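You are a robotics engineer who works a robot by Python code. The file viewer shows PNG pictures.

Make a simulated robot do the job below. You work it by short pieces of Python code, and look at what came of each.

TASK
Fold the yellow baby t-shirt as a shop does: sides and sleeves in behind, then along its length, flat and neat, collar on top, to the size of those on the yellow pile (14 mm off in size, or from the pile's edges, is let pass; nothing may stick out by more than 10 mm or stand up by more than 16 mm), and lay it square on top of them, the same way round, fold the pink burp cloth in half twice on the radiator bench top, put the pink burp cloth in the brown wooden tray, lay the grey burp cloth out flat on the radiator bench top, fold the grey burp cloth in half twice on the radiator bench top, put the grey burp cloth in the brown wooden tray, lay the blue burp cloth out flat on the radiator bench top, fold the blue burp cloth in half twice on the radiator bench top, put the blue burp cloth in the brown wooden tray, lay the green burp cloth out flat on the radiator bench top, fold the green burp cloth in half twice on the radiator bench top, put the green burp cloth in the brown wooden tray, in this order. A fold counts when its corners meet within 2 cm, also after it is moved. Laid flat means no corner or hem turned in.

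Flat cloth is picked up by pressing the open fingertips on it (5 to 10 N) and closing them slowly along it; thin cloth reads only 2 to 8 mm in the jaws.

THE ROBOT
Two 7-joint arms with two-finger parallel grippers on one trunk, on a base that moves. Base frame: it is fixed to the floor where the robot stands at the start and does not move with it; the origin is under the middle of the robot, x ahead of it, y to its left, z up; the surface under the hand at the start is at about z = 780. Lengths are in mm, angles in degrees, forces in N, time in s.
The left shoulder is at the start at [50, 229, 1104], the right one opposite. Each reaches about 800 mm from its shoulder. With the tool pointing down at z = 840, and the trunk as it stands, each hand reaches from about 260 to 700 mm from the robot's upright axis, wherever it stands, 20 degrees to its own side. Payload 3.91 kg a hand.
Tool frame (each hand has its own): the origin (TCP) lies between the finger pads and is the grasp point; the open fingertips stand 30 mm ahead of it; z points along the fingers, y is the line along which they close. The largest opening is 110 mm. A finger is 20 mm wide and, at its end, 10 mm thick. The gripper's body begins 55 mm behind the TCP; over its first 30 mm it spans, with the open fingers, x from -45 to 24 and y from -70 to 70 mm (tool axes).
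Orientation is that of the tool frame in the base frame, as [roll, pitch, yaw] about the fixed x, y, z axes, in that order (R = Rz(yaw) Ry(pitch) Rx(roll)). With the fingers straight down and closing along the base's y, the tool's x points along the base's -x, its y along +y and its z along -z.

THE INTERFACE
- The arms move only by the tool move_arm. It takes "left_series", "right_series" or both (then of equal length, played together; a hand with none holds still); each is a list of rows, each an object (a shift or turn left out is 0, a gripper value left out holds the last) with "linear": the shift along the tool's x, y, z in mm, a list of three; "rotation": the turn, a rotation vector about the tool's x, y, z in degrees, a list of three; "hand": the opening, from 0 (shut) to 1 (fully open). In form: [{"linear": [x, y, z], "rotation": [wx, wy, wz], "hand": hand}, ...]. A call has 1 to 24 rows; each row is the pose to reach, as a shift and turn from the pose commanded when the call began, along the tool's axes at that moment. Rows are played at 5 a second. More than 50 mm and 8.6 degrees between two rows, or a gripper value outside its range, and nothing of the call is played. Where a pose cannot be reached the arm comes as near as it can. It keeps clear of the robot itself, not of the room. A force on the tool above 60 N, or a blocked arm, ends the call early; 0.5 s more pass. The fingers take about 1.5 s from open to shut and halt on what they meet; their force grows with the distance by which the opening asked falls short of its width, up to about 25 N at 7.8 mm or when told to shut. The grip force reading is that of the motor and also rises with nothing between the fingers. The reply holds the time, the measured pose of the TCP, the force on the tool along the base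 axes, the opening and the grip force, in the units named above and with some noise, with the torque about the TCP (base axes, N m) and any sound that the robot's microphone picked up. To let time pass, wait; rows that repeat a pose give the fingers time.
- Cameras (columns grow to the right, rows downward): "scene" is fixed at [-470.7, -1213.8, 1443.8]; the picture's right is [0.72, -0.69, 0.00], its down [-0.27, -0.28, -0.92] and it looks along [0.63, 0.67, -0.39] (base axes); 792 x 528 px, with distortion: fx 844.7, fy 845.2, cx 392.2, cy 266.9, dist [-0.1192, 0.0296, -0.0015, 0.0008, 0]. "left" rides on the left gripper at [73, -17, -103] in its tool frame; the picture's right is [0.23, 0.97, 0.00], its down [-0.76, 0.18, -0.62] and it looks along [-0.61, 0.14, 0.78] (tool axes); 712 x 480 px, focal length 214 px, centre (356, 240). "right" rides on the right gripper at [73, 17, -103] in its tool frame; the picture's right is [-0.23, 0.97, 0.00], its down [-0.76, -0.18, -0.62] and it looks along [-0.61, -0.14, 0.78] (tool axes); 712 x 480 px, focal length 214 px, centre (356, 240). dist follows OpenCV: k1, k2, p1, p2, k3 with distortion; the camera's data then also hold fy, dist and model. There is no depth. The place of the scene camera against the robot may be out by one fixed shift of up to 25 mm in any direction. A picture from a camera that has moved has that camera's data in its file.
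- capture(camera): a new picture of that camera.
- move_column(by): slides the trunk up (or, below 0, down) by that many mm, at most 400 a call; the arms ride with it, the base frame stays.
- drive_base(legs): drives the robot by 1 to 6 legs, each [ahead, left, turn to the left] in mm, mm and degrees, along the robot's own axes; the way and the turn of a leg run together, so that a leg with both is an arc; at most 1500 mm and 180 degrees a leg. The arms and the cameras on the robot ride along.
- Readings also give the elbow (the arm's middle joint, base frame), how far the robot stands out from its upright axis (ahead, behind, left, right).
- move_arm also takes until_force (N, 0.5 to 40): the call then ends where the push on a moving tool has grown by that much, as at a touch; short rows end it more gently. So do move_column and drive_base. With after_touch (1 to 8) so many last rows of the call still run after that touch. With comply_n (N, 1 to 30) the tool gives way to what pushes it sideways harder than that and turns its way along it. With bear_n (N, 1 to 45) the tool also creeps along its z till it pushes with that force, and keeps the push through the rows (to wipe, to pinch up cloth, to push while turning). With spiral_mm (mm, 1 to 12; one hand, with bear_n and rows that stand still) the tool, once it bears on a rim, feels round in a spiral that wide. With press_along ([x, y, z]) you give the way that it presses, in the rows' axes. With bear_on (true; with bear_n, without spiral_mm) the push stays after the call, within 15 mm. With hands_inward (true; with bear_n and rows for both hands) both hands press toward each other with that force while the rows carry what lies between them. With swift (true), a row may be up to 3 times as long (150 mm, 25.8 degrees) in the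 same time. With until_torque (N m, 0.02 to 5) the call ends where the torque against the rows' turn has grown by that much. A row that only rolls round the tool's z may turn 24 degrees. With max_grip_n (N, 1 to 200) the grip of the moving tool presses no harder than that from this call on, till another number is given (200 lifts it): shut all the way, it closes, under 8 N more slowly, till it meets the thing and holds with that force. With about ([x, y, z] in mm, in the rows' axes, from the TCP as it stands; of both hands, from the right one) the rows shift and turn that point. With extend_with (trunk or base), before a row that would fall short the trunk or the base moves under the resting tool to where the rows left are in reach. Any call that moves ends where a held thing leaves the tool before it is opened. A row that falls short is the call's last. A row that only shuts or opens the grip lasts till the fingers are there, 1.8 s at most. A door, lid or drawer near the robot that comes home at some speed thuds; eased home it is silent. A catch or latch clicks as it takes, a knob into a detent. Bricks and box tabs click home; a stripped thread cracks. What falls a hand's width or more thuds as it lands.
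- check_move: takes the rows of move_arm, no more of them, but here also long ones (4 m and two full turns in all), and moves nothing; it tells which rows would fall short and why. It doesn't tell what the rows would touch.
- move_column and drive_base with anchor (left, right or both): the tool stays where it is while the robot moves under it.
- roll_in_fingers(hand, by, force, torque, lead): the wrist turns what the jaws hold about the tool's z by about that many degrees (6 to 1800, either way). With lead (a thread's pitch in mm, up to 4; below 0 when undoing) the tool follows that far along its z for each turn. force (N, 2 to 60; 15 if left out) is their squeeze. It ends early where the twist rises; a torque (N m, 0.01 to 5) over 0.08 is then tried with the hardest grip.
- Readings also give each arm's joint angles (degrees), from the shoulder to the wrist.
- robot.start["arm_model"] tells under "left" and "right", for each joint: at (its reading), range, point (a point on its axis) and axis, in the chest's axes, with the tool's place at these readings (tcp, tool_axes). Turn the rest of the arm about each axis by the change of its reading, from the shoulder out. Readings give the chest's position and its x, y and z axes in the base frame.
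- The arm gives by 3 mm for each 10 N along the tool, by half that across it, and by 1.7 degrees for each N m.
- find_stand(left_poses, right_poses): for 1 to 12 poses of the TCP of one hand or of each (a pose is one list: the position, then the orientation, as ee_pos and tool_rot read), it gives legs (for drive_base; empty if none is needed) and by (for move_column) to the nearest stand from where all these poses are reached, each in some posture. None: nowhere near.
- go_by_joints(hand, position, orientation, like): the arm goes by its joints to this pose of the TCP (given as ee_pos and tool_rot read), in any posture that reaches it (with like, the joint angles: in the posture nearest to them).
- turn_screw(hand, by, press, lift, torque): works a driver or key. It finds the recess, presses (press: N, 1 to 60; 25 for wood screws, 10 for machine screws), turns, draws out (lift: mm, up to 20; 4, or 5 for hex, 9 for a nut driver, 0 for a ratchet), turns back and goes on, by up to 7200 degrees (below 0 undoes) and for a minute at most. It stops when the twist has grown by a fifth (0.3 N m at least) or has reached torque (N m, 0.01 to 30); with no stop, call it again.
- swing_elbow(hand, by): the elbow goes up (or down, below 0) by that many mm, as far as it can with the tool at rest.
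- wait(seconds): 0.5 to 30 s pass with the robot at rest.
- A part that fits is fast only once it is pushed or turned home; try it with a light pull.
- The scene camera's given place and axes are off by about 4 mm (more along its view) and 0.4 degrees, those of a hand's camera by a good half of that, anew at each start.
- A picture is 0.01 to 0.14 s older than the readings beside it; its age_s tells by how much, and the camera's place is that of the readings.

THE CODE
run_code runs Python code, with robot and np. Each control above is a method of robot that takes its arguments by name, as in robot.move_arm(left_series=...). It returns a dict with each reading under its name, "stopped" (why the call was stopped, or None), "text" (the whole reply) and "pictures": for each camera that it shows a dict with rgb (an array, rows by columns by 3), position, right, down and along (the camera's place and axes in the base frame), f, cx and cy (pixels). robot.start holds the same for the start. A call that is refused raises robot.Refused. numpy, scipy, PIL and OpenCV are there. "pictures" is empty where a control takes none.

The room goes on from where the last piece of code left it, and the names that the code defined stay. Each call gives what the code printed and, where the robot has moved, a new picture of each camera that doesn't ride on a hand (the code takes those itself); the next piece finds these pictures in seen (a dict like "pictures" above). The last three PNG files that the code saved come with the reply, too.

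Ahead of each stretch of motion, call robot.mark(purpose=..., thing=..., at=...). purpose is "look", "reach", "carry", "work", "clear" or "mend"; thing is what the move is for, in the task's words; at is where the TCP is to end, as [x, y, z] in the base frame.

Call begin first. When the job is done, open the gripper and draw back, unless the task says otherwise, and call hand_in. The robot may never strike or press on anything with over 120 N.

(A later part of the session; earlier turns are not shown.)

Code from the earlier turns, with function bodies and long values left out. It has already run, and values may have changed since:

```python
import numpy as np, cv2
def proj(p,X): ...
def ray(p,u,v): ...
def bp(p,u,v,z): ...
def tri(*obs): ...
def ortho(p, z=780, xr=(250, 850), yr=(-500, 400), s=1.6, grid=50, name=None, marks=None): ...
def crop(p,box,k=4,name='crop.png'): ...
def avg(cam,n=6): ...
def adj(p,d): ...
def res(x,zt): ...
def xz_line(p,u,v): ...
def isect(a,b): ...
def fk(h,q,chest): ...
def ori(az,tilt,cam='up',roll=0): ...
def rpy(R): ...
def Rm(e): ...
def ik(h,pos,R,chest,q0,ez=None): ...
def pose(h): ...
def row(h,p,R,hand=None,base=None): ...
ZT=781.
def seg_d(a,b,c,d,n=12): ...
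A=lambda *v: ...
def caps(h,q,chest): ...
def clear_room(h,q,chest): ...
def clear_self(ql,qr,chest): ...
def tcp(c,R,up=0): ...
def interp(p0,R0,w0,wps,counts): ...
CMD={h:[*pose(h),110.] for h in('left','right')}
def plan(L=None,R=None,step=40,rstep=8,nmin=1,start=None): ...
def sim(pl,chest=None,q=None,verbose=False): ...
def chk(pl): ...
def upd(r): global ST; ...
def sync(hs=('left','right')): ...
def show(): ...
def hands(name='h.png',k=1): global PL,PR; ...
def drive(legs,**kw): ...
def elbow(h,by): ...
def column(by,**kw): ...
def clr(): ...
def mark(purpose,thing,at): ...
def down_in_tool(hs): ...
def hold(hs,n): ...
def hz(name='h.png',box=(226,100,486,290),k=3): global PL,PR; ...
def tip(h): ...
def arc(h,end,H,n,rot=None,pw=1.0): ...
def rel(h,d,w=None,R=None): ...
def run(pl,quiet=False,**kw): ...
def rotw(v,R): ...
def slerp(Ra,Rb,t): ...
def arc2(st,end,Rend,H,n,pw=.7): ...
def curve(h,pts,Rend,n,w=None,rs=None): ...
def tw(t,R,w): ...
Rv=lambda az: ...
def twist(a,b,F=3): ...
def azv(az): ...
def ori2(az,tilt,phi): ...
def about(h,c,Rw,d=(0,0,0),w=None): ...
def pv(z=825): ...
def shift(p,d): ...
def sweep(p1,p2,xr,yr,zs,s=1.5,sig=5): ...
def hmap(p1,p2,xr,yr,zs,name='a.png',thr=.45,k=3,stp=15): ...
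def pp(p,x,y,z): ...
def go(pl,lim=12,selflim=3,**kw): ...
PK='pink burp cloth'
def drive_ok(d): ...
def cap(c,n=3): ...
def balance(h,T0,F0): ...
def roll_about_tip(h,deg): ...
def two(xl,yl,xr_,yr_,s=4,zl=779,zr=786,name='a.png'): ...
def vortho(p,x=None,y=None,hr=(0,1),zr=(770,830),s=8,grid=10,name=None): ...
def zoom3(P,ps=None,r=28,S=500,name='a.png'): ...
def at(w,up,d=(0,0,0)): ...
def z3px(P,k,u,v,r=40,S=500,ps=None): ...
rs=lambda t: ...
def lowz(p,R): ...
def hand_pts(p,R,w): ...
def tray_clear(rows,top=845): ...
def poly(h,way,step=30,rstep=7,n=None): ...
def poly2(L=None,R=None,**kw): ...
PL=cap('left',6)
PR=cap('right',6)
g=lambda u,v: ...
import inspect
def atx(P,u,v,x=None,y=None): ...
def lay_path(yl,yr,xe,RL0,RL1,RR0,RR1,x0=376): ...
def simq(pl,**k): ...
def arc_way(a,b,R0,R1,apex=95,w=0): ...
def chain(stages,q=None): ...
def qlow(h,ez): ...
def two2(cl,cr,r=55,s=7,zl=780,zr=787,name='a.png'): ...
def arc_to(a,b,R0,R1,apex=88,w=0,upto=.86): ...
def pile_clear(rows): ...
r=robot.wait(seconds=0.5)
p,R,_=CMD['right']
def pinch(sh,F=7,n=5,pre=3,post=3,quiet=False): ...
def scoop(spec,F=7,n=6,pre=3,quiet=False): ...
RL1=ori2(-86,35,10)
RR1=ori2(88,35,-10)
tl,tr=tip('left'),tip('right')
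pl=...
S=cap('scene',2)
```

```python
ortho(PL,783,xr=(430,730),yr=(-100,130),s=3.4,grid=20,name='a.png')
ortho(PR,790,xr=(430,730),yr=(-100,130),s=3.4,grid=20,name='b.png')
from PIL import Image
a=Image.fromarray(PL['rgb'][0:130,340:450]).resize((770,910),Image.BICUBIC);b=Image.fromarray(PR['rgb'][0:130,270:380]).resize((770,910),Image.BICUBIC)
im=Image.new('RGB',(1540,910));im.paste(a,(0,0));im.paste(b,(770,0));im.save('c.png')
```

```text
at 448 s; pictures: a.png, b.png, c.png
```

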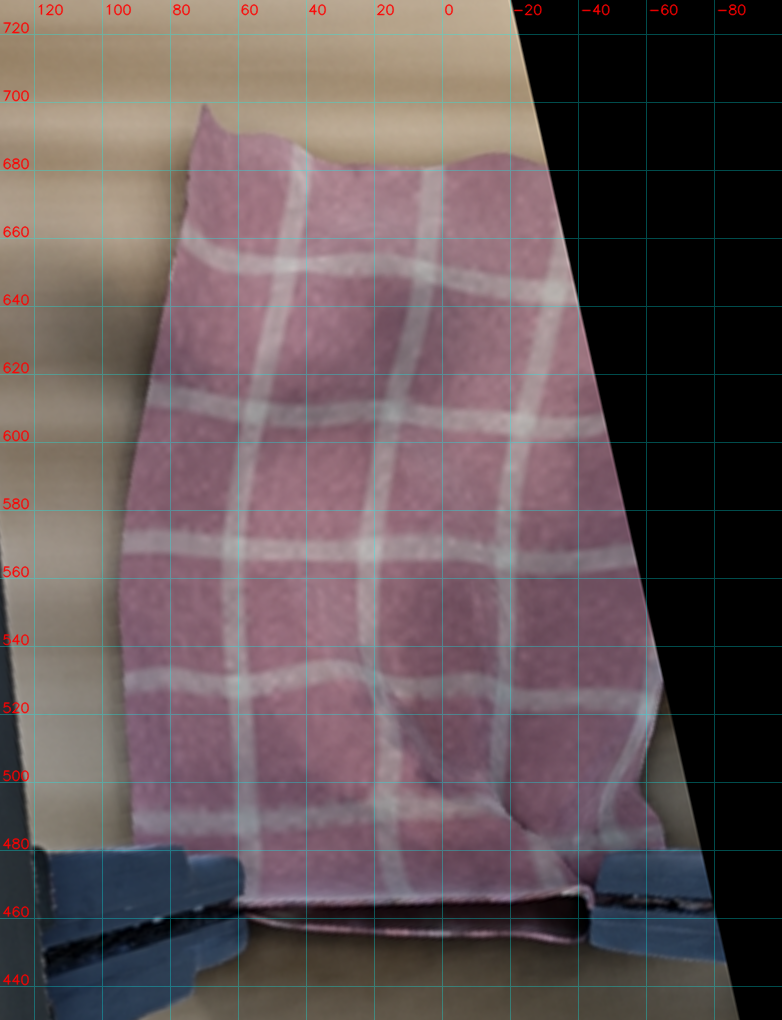

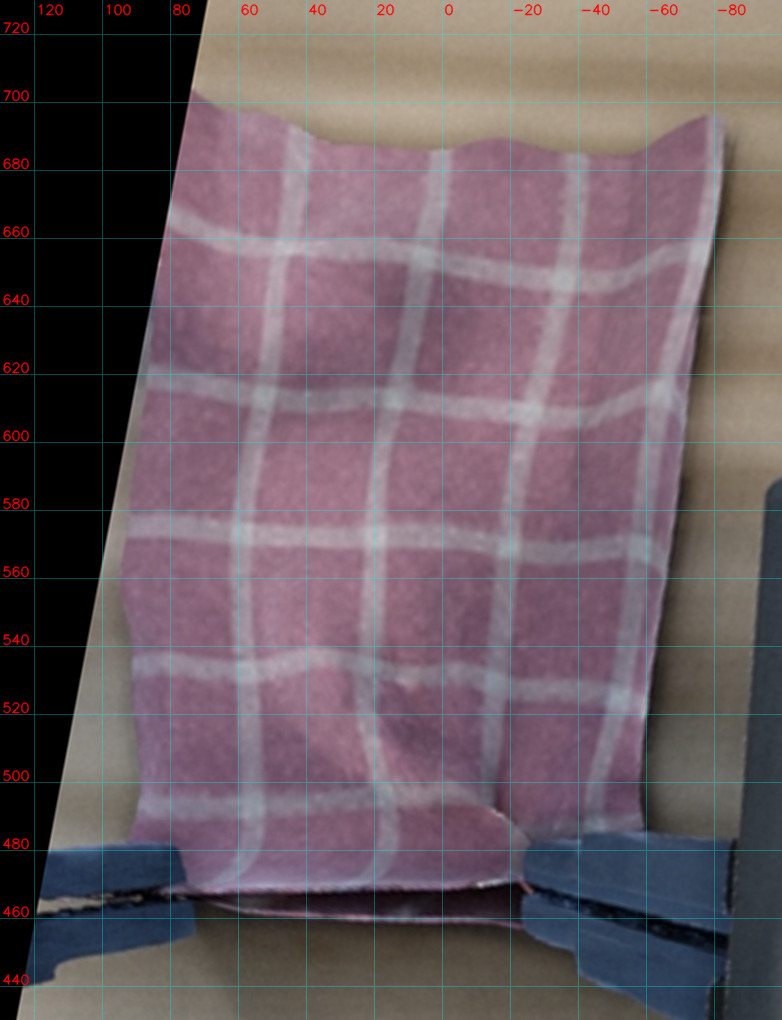

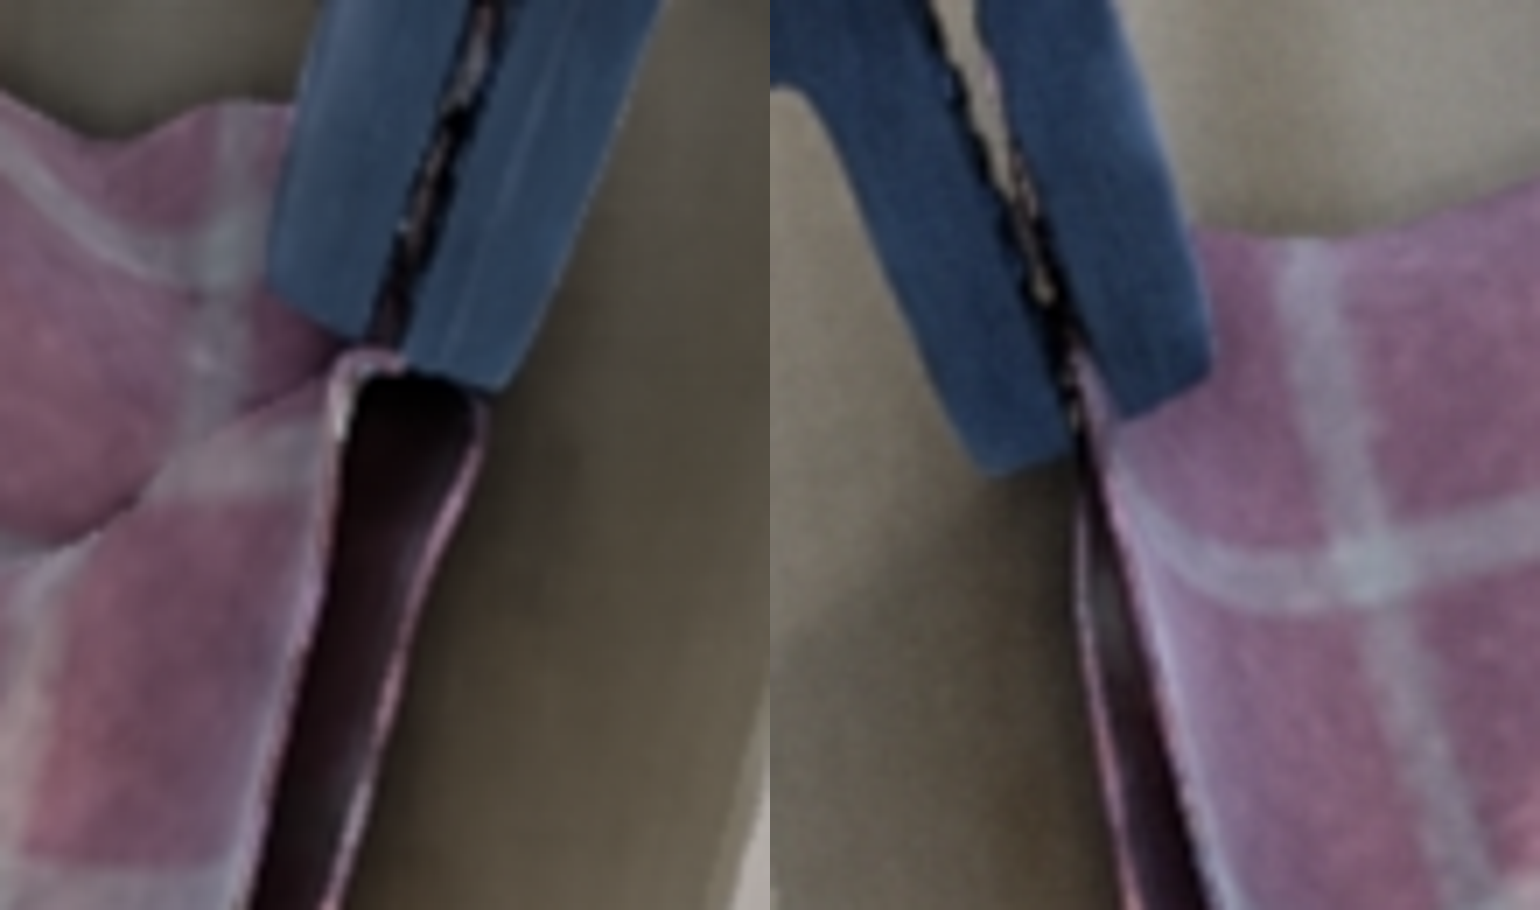

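```python
RLe=rotw((0,15,0),ori(-88,35));RRe=rotw((0,10,0),ori(80,35))
bL=A(665,48,797);bR=A(670,-55,805)
pl=poly2(L=arc_to(tip('left'),bL,CMD['left'][1],RLe,62),R=arc_to(tip('right'),bR,CMD['right'][1],RRe,62),step=20)
w,q=simq(pl);print(w)
if w['right'][0]<30:
    mark('work',PK,CMD['right'][0]);elbow('right',-90)
mark('work',PK,pl['left'][-1][0])
go(pl)
hands();S=cap('scene',2);crop(S,(270,180,490,340),5,'s.png')
```

```text
{'left': (44, 'wrist', 'bar', 6), 'lefterr': 0, 'right': (26, 'fore', 'bar', 8), 'righterr': 0, 'self': (71, 'fing', 'fing', 0)}
t 449.6 stopped None base [99.9, -89.9, -0.0] chest [99.5, -89.3, 1108.2]
  left [457.2, 85.2, 817.9] [-168.3, -33.9, -92.5] F [-0.1, -0.7, 0.2] w 3.2 g 15.8 elb [250.9, 426.0, 1044.0] q [56, 71, -82, 126, -101, 44, -38] err [0.2 0.1 0.1]
  right [462.8, -51.9, 826.1] [168.0, -33.7, 94.4] F [-0.2, -0.1, -0.7] w 2.2 g 25.2 elb [419.0, -453.0, 1033.0] q [75, 29, -100, 118, -124, 48, 7] err [-0.4  0.2 -0.4]
{'left': (44, 'wrist', 'bar'), 'right': (36, 'wrist', 'bar'), 'self': (71, 'fing', 'fing')}
  reply: ['stops so far: 1']
t 452.2 stopped None base [99.9, -89.9, -0.0] chest [98.8, -89.6, 1107.4]
  left [641.8, 68.6, 852.2] [163.8, -33.6, -78.7] F [0.2, -0.5, 0.1] w 3.0 g 15.5 elb [402.0, 303.0, 1029.0] q [72, 35, -76, 65, -68, 80, -60] err [-0.1  0.6  0.7]
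  right [641.9, -68.1, 860.1] [-169.3, -32.7, 74.7] F [-0.1, 0.1, -0.6] w 2.2 g 25.2 elb [444.0, -393.1, 1044.1] q [78, 18, -86, 68, -75, 62, -35] err [-0.9  1.1 -0.3]
[(50, 'wrist', 'towel2'), (56, 'fore', 'bar')] (70, 'fing', 'fing')
at 452 s; pictures: scene, h.png, s.png
```

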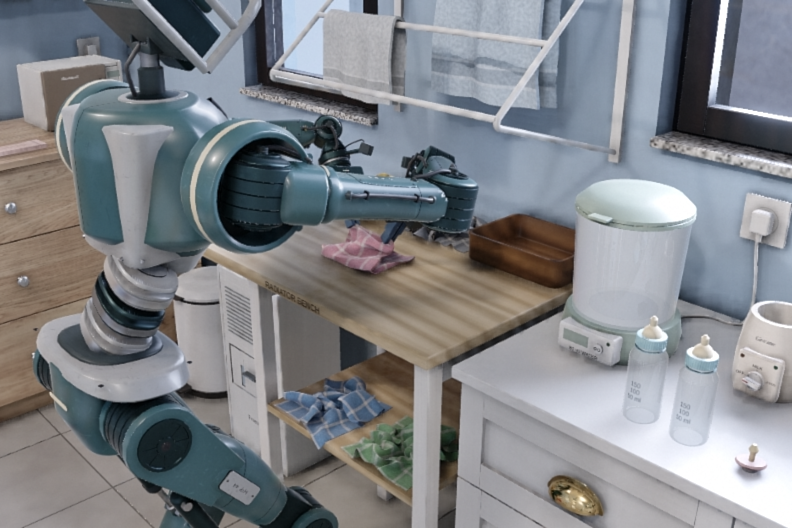

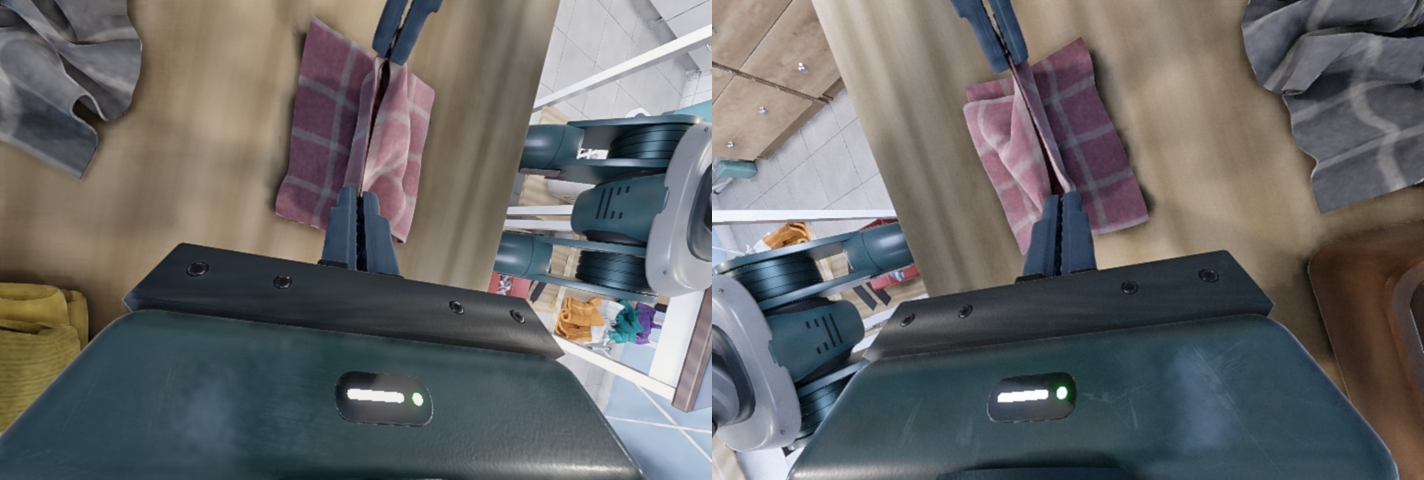

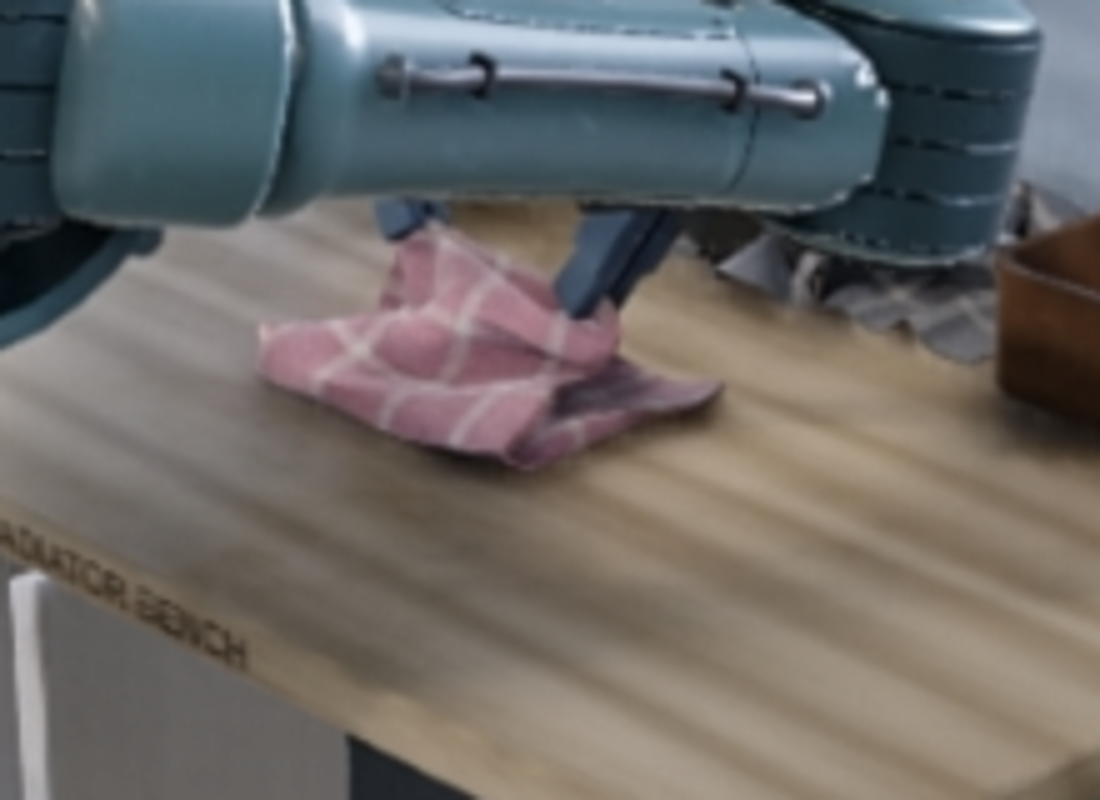

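```python
two((540,730),(-100,110),(540,730),(-100,110),s=3.6,zl=783,zr=790)
print('far left',tri((PL,276,211),(PR,370,37)),'far right',tri((PL,314,17),(PR,437,220)))
```

```text
cams [688.  71. 971.] [682. -70. 981.] tips [636.6  50.9 827.5] [641.8 -52.2 835.6]
far left (array([690.1,  69.9, 798.6]), [2.4, 2.4]) far right (array([692.3, -82.8, 785.3]), [2.5, 2.5])
at 452 s; pictures: a.png
```

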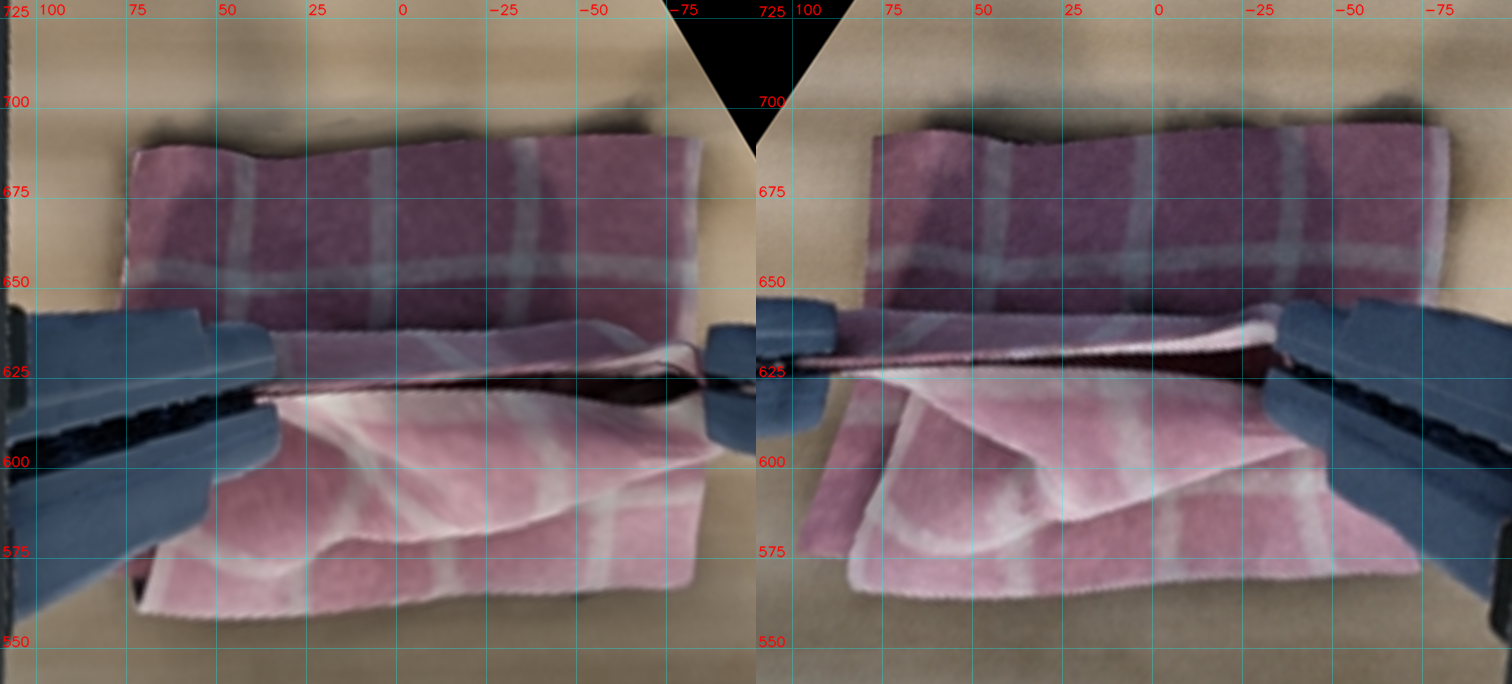

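```python
bL=A(668,48,798);bR=A(678,-55,806);u=azv(0)
pl=poly2(L=[(bL-7*u+A(0,0,12),RLe,0),(bL,RLe,0)],R=[(bR-7*u+A(0,0,12),RRe,0),(bR,RRe,0)],step=12)
print(pile_clear(pl['left']),tray_clear(pl['right']))
mark('work',PK,pl['left'][-1][0])
go(pl,quiet=True)
RL2=rotw((0,6,0),ori(-82,35));RR2=rotw((0,3,0),ori(76,35))
pl=poly2(L=[(bL+A(0,0,3),RLe,14),(bL+10*u+A(0,0,6),RLe,18),(bL+22*u+A(0,3,14),RL2,18),(bL+A(15,35,45),ori(-70,38),18),(A(630,130,855),ori(-65,42),20)],
         R=[(bR+A(0,0,3),RRe,14),(bR+10*u+A(0,0,6),RRe,18),(bR+22*u+A(0,-3,14),RR2,18),(bR+A(5,-25,40),ori(55,36),24),(A(630,-85,850),ori(15,36),32)],step=22)
print(pile_clear(pl['left']),tray_clear(pl['right']))
mark('clear',PK,pl['left'][-1][0])
go(pl)
hands();S=cap('scene',2);crop(S,(310,200,450,300),8,'s.png')
```

```text
19.3 (np.float64(39.8), 4, [746.0, -128.0, 856.0])
{'left': (48, 'wrist', 'towel2'), 'right': (58, 'fore', 'bar'), 'self': (71, 'fing', 'fing')}
  reply: ['stops so far: 1']
12.2 (np.float64(32.8), 1, [755.0, -137.0, 860.0])
{'left': (40, 'wrist', 'lstrut'), 'right': (50, 'fore', 'bar'), 'self': (71, 'fing', 'fing')}
  reply: ['stops so far: 1']
t 457.0 stopped None base [99.9, -89.9, -0.0] chest [99.1, -89.5, 1107.9]
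  left [620.8, 148.3, 878.2] [-179.5, -42.1, -65.3] F [-0.2, -0.1, 0.0] w 18.5 g 0.1 elb [300.8, 403.0, 1042.9] q [65, 61, -72, 94, -74, 52, -44] err [-0.7  0.1  0.9]
  right [613.3, -89.0, 874.1] [179.9, -36.1, 15.3] F [0.2, -0.7, 0.0] w 32.5 g 0.0 elb [445.9, -408.0, 1084.0] q [86, 20, -100, 102, -132, 68, 77] err [ 0.3  0.6 -0.2]
[(54, 'wrist', 'lstrut'), (75, 'elbow', 'rstrut')] (162, 'fing', 'body')
at 457 s; pictures: scene, h.png, s.png
```

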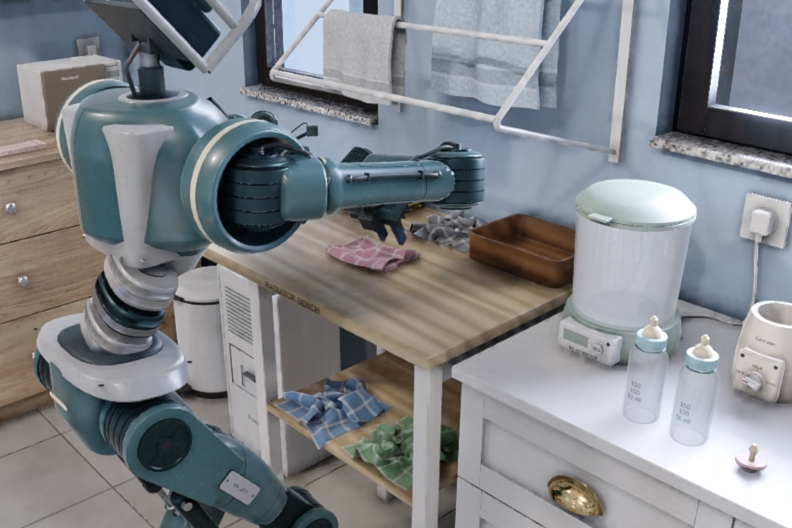

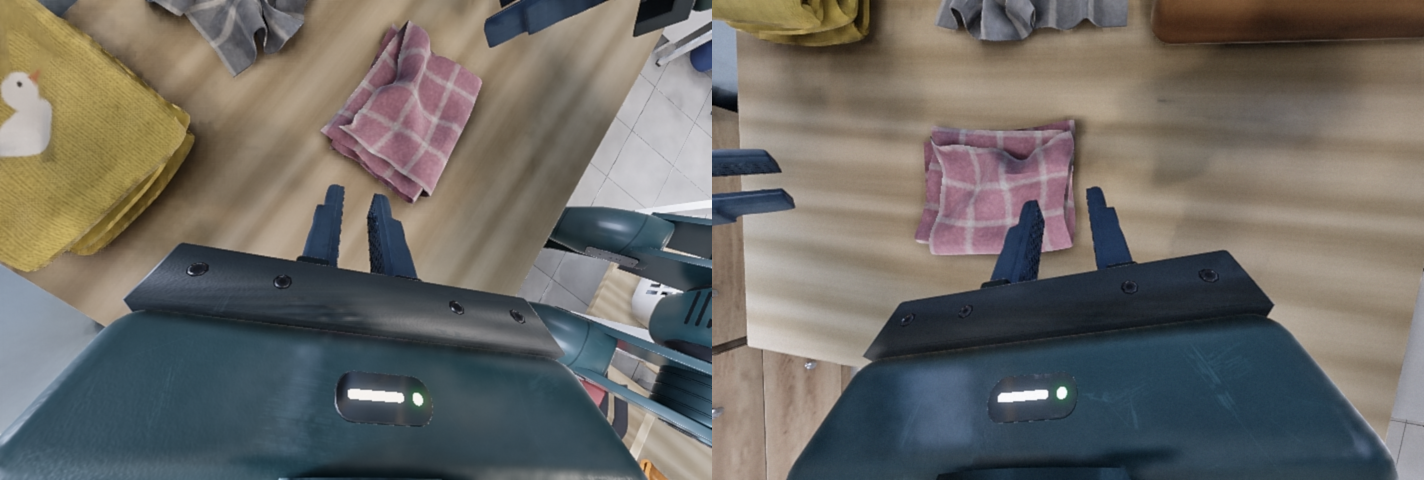

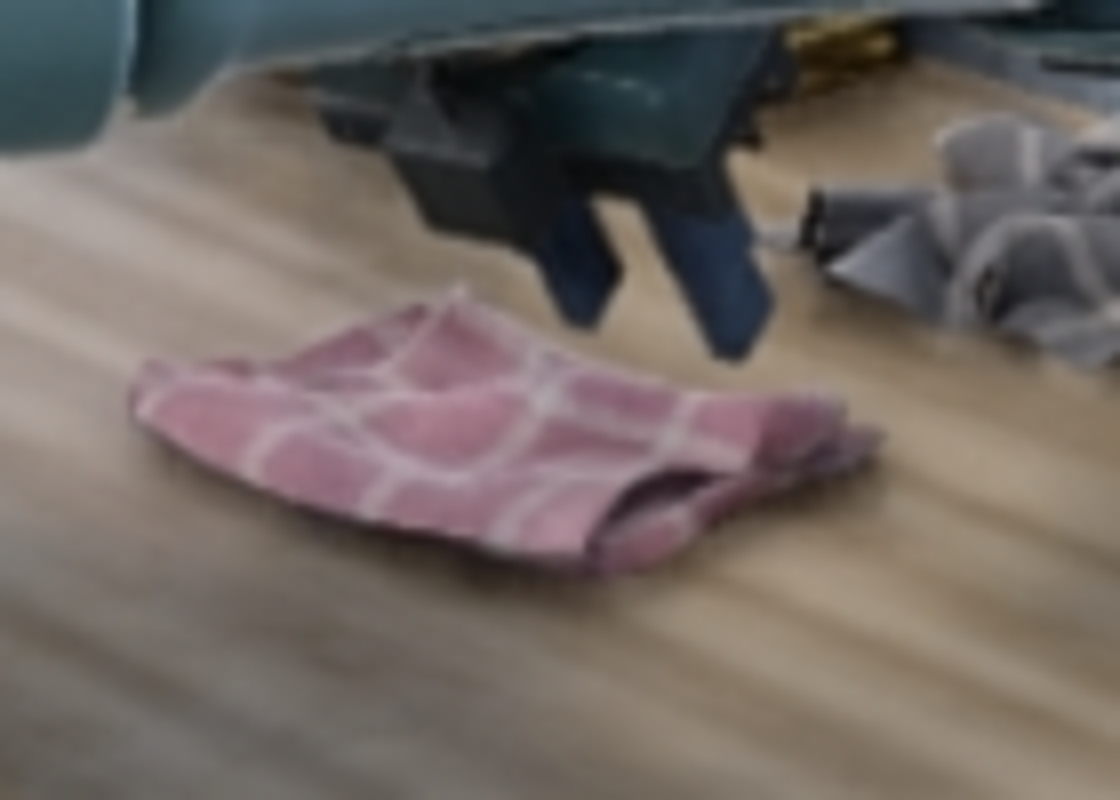

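```python
hands()
two((550,720),(-100,110),(550,720),(-100,110),s=3.6,zl=787,zr=794)
crop(PL,(305,10,495,215),5,'b.png');crop(PR,(200,105,380,265),6,'c.png')
```

```text
cams [ 628.  171. 1003.] [ 617. -108. 1000.] tips [630. 130. 855.] [630. -85. 850.]
at 457 s; pictures: a.png, b.png, c.png
```

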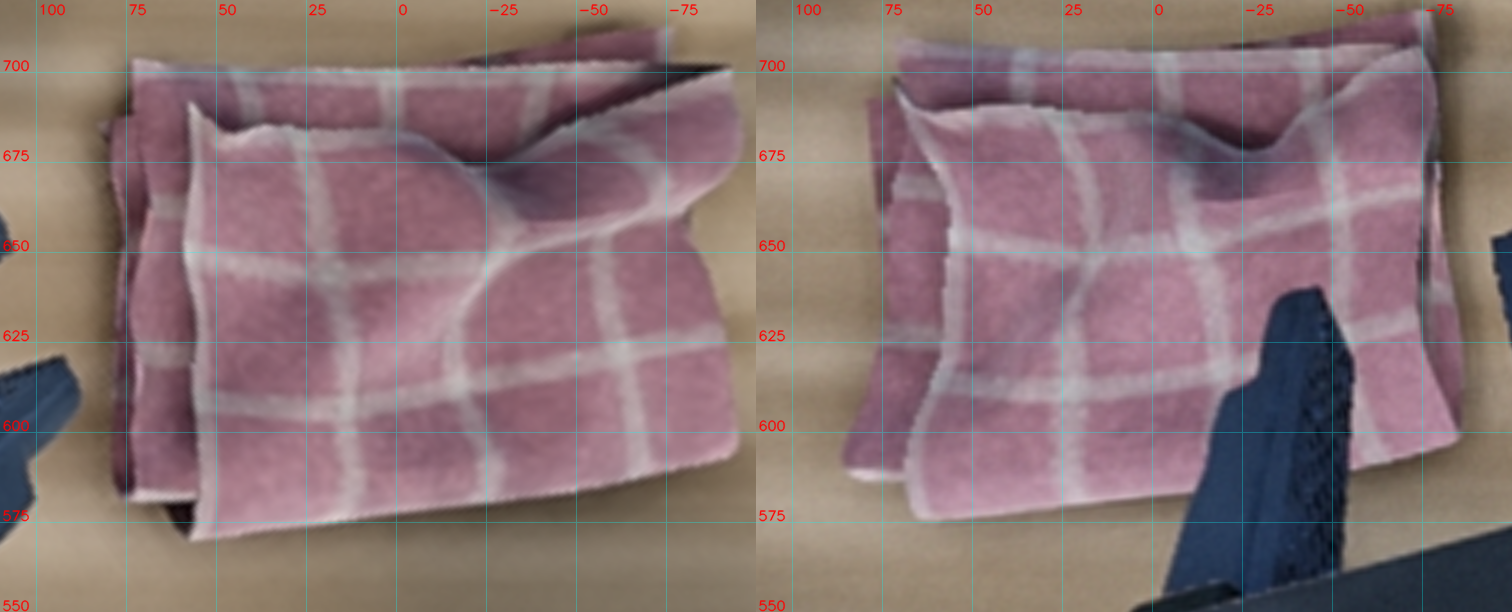

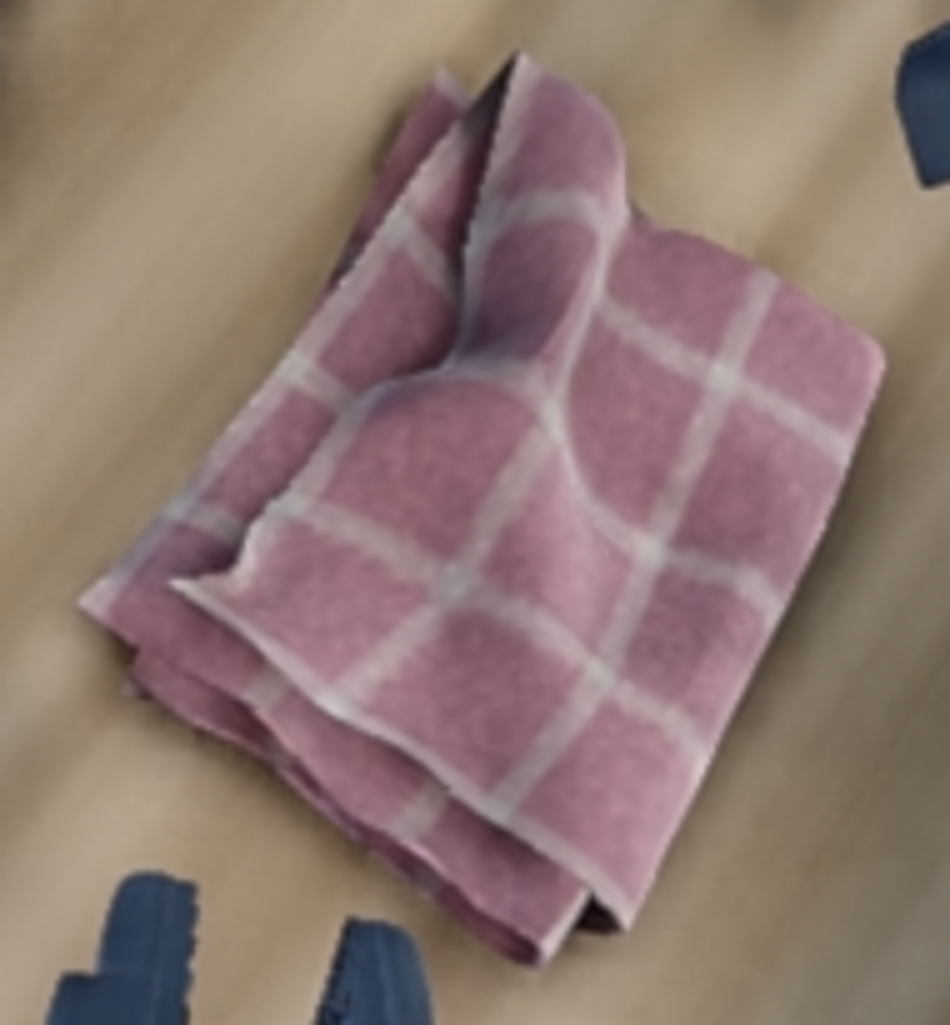

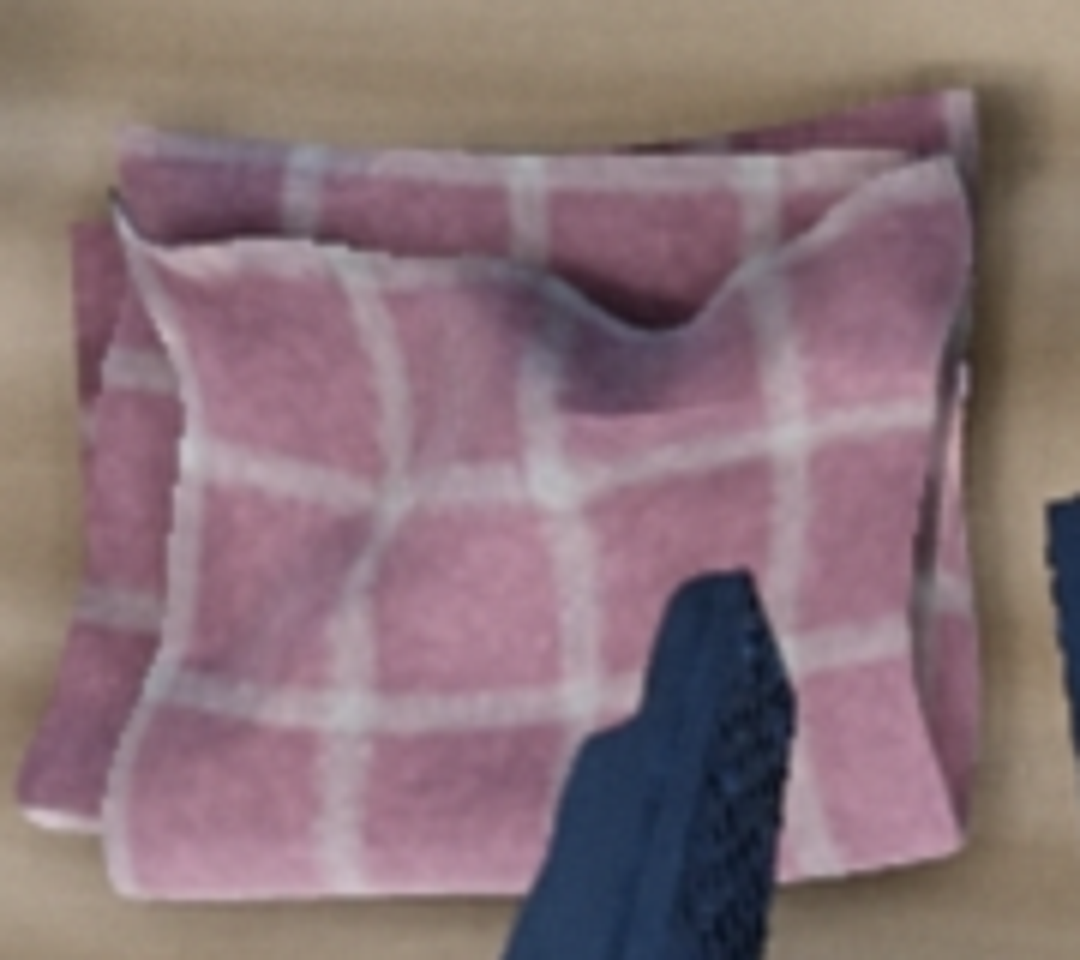

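```python
def toL(P,d=(-4,1,-7)):
    Q=dict(P);Q['position']=np.array(P['position'],float)+d;return Q
Q=toL(PR)
C={'L2':((339.4,126.2),(218.3,136.2)),'L3':((321,130.6),(219.7,126.7)),'L4':((332.4,140.4),(212,142.5)),'loopTop':((408.8,20.5),(358.5,131)),'loopBot':((393,24),(361,120)),'ridge':((395,84),(310,160)),'spineL':((430,196),(220,254)),'spineR':((482,82),(361,246))}
X={k:tri((PL,*a),(Q,*b)) for k,(a,b) in C.items()}
for k in X:print(k,X[k])
print('L1',bp(PL,329.8,148,781))
```

```text
L2 (array([688.6,  62.4, 798.1]), [1.2, 1.2])
L3 (array([703.6,  72. , 785.8]), [0.7, 0.7])
L4 (array([686.3,  75.7, 791.1]), [0.1, 0.1])
loopTop (array([696.3, -76.3, 800.6]), [0.3, 0.3])
loopBot (array([711.8, -75.8, 787.7]), [0.5, 0.5])
ridge (array([673.7, -26.2, 781.5]), [1.7, 1.7])
spineL (array([571.8,  60.6, 792.5]), [0.7, 0.7])
spineR (array([594.1, -86.1, 792.8]), [0.4, 0.4])
L1 [686.50192049  79.57567739 781.        ]
at 457 s; pictures: none, as the robot has not moved
```

```python
Rp=ori2(2,42,12)
p=tcp((641,-71),Rp,42)
print(lowz(tcp((641,-71),Rp,10),Rp),lowz(tcp((641,-71),ori2(2,42,19),8),ori2(2,42,19)))
pl={'right':poly('right',[(p+30*Rp[:,2],Rp,38)],step=20)}
mark('mend',PK,p)
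go(pl,quiet=True)
hands();ortho(PR,792,xr=(580,730),yr=(-120,0),s=6,grid=10,name='a.png');print(PR['position'])
```

```text
814.0163201300891 802.5271038610667
{'right': (80, 'elbow', 'rstrut'), 'self': (137, 'fing', 'body')}
  reply: ['stops so far: 1']
[ 614.62564 -121.697    968.42308]
at 459 s; pictures: scene, h.png, a.png
```

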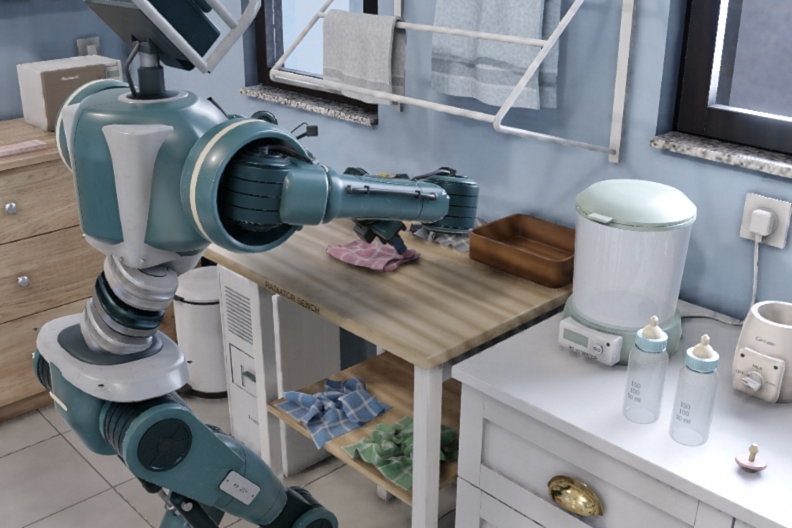

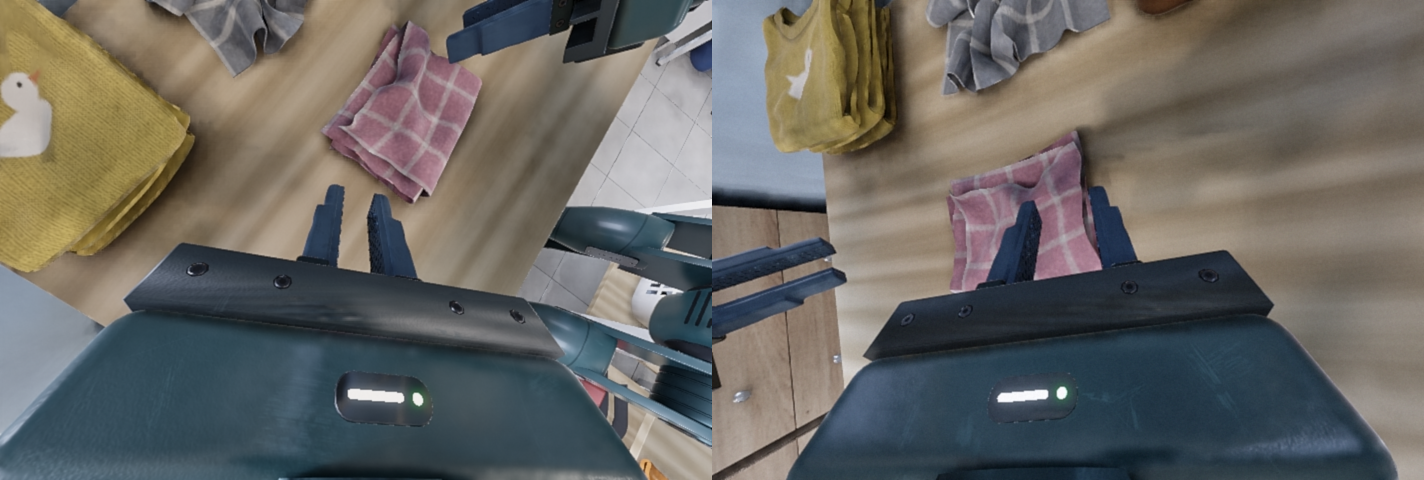

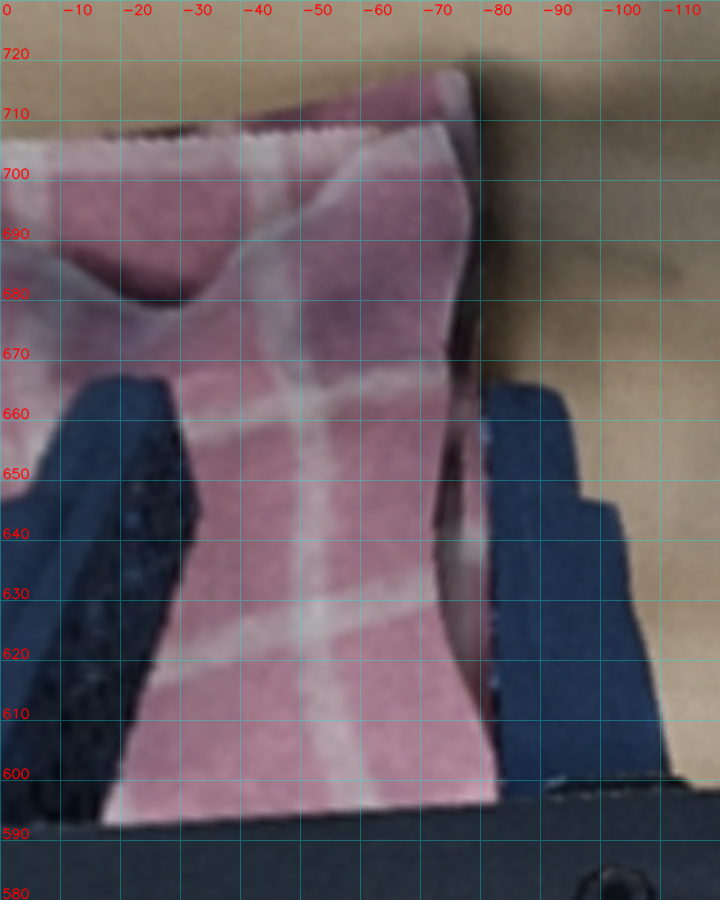

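```python
p=tcp((641,-71),Rp,14)
mark('mend',PK,p)
go(plan(R=[(p,Rp,38)],step=14),quiet=True)
scoop({'right':(2,42,12,18,azv(92),.42)},F=8,n=7,pre=4)
print(tip('right'));hands();crop(PL,(330,0,500,130),6,'a.png');crop(PR,(230,100,450,280),5,'b.png')
```

```text
{'right': (99, 'elbow', 'rstrut'), 'self': (133, 'fing', 'body')}
  reply: ['stops so far: 1']
  reply: ['stops so far: 1']
t 462.5 stopped None base [99.9, -90.0, -0.0] chest [98.7, -89.9, 1108.3]
  left [620.6, 148.0, 878.6] [-179.5, -42.1, -65.4] F [0.0, -0.3, -0.1] w 18.5 g 0.1 elb [301.0, 403.2, 1043.9] q [65, 61, -72, 94, -74, 52, -44] err [-0.9 -0.2  1.3]
  right [624.8, -66.3, 813.7] [-157.0, -39.8, -13.3] F [-1.6, -5.8, 7.2] w 3.0 g 22.4 elb [434.1, -398.9, 1012.1] q [72, 19, -98, 96, -153, 61, 102] err [0. 0. 0.]
[(54, 'wrist', 'lstrut'), (117, 'elbow', 'rstrut')] (128, 'fing', 'body')
[644.69924073 -58.958987   792.48373863]
at 463 s; pictures: scene, h.png, a.png, b.png
```

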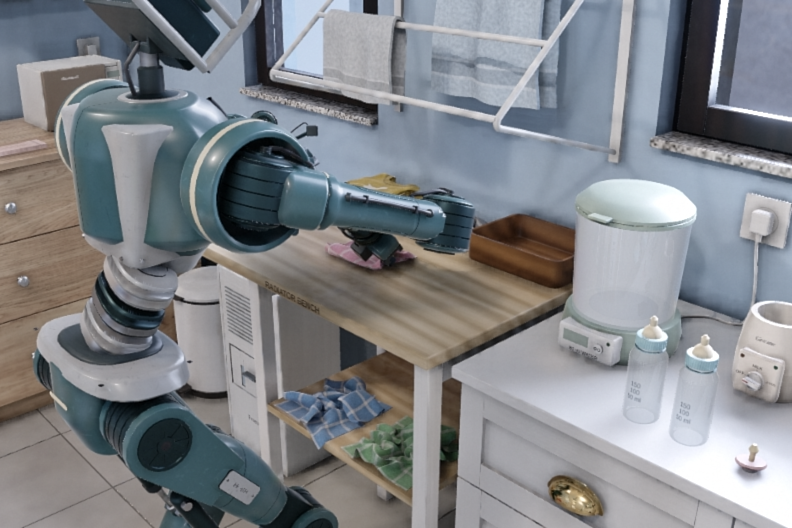

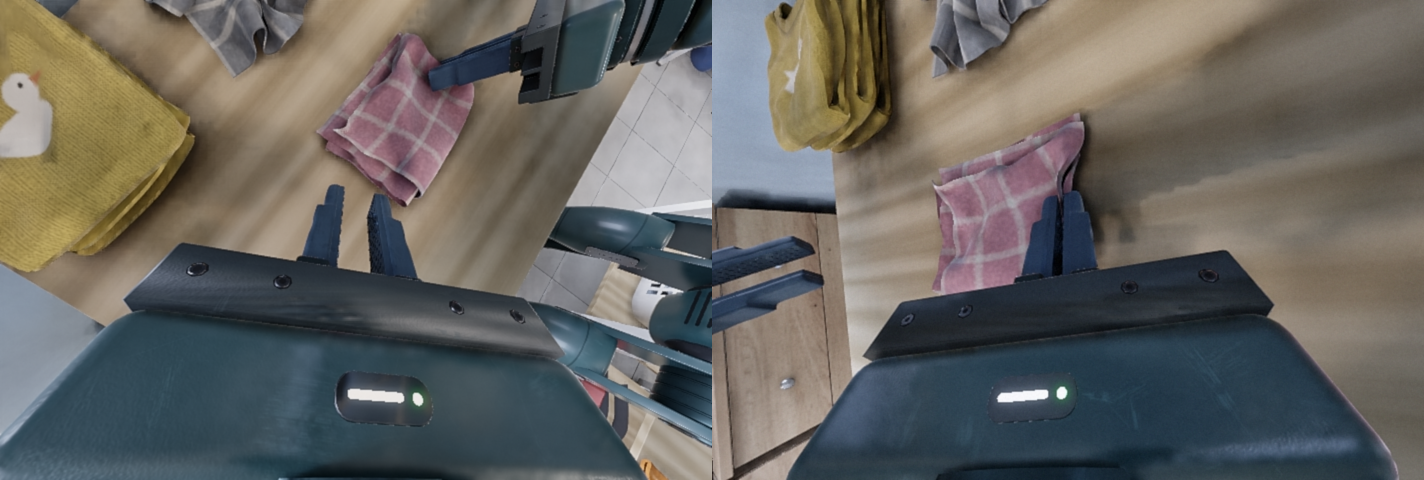

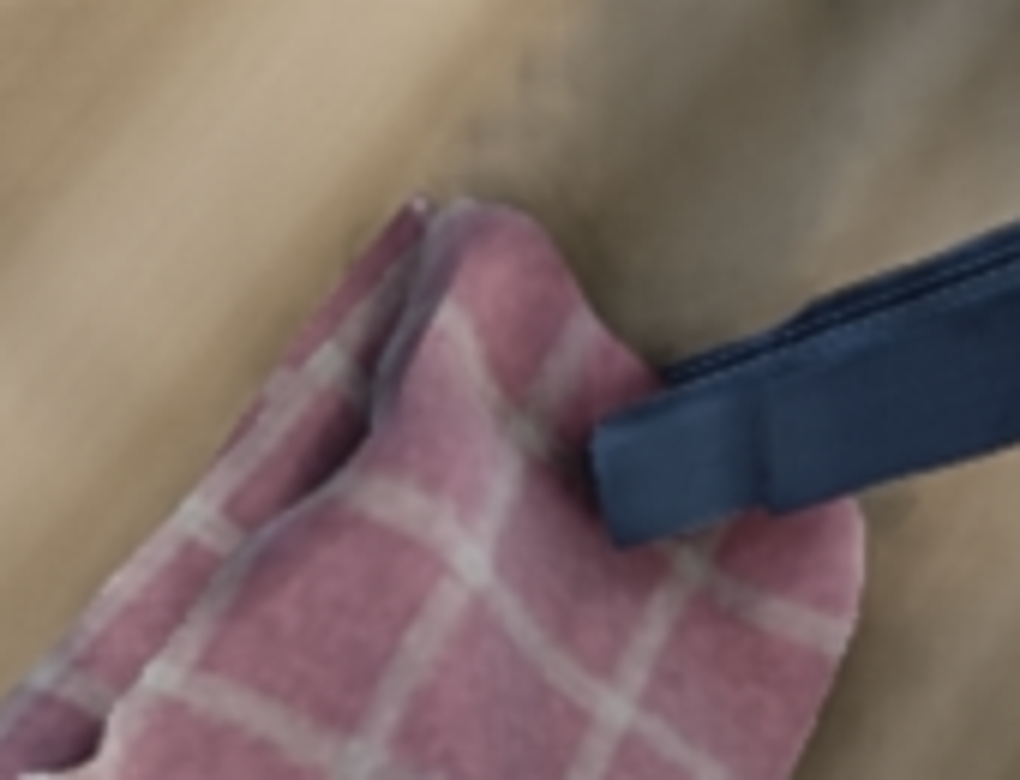

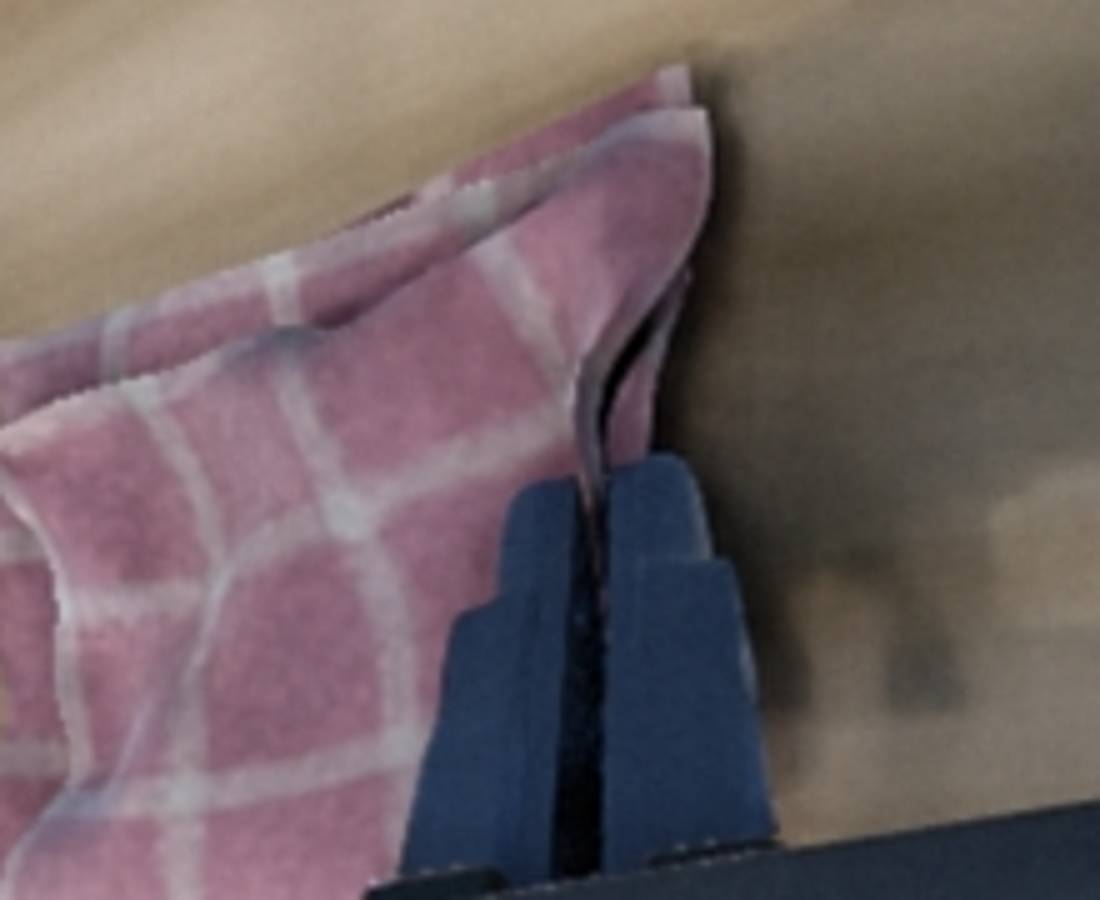

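```python
mark('mend',PK,CMD['right'][0]+A(0,-2,20))
go(plan(R=[rel('right',(0,-2,20),0)],step=10),quiet=True)
hands();crop(PL,(305,0,505,215),5,'a.png');crop(PR,(230,100,450,280),5,'b.png');show()
```

```text
{'right': (110, 'elbow', 'rstrut'), 'self': (129, 'fing', 'body')}
  reply: ['stops so far: 1']
t 463.5 stopped None base [99.9, -89.9, -0.0] chest [99.4, -89.3, 1108.0]
  left [621.0, 148.2, 878.4] [-179.5, -42.1, -65.3] F [0.1, -0.2, 0.1] w 18.5 g 0.0 elb [301.0, 403.2, 1043.9] q [65, 61, -72, 94, -74, 52, -44] err [-0.5  0.   1.1]
  right [625.4, -66.5, 830.6] [-156.9, -39.5, -13.1] F [0.1, -0.9, -0.1] w 3.0 g 21.7 elb [435.1, -402.0, 1019.9] q [73, 19, -96, 98, -151, 63, 100] err [0. 0. 0.]
at 464 s; pictures: scene, h.png, a.png, b.png
```

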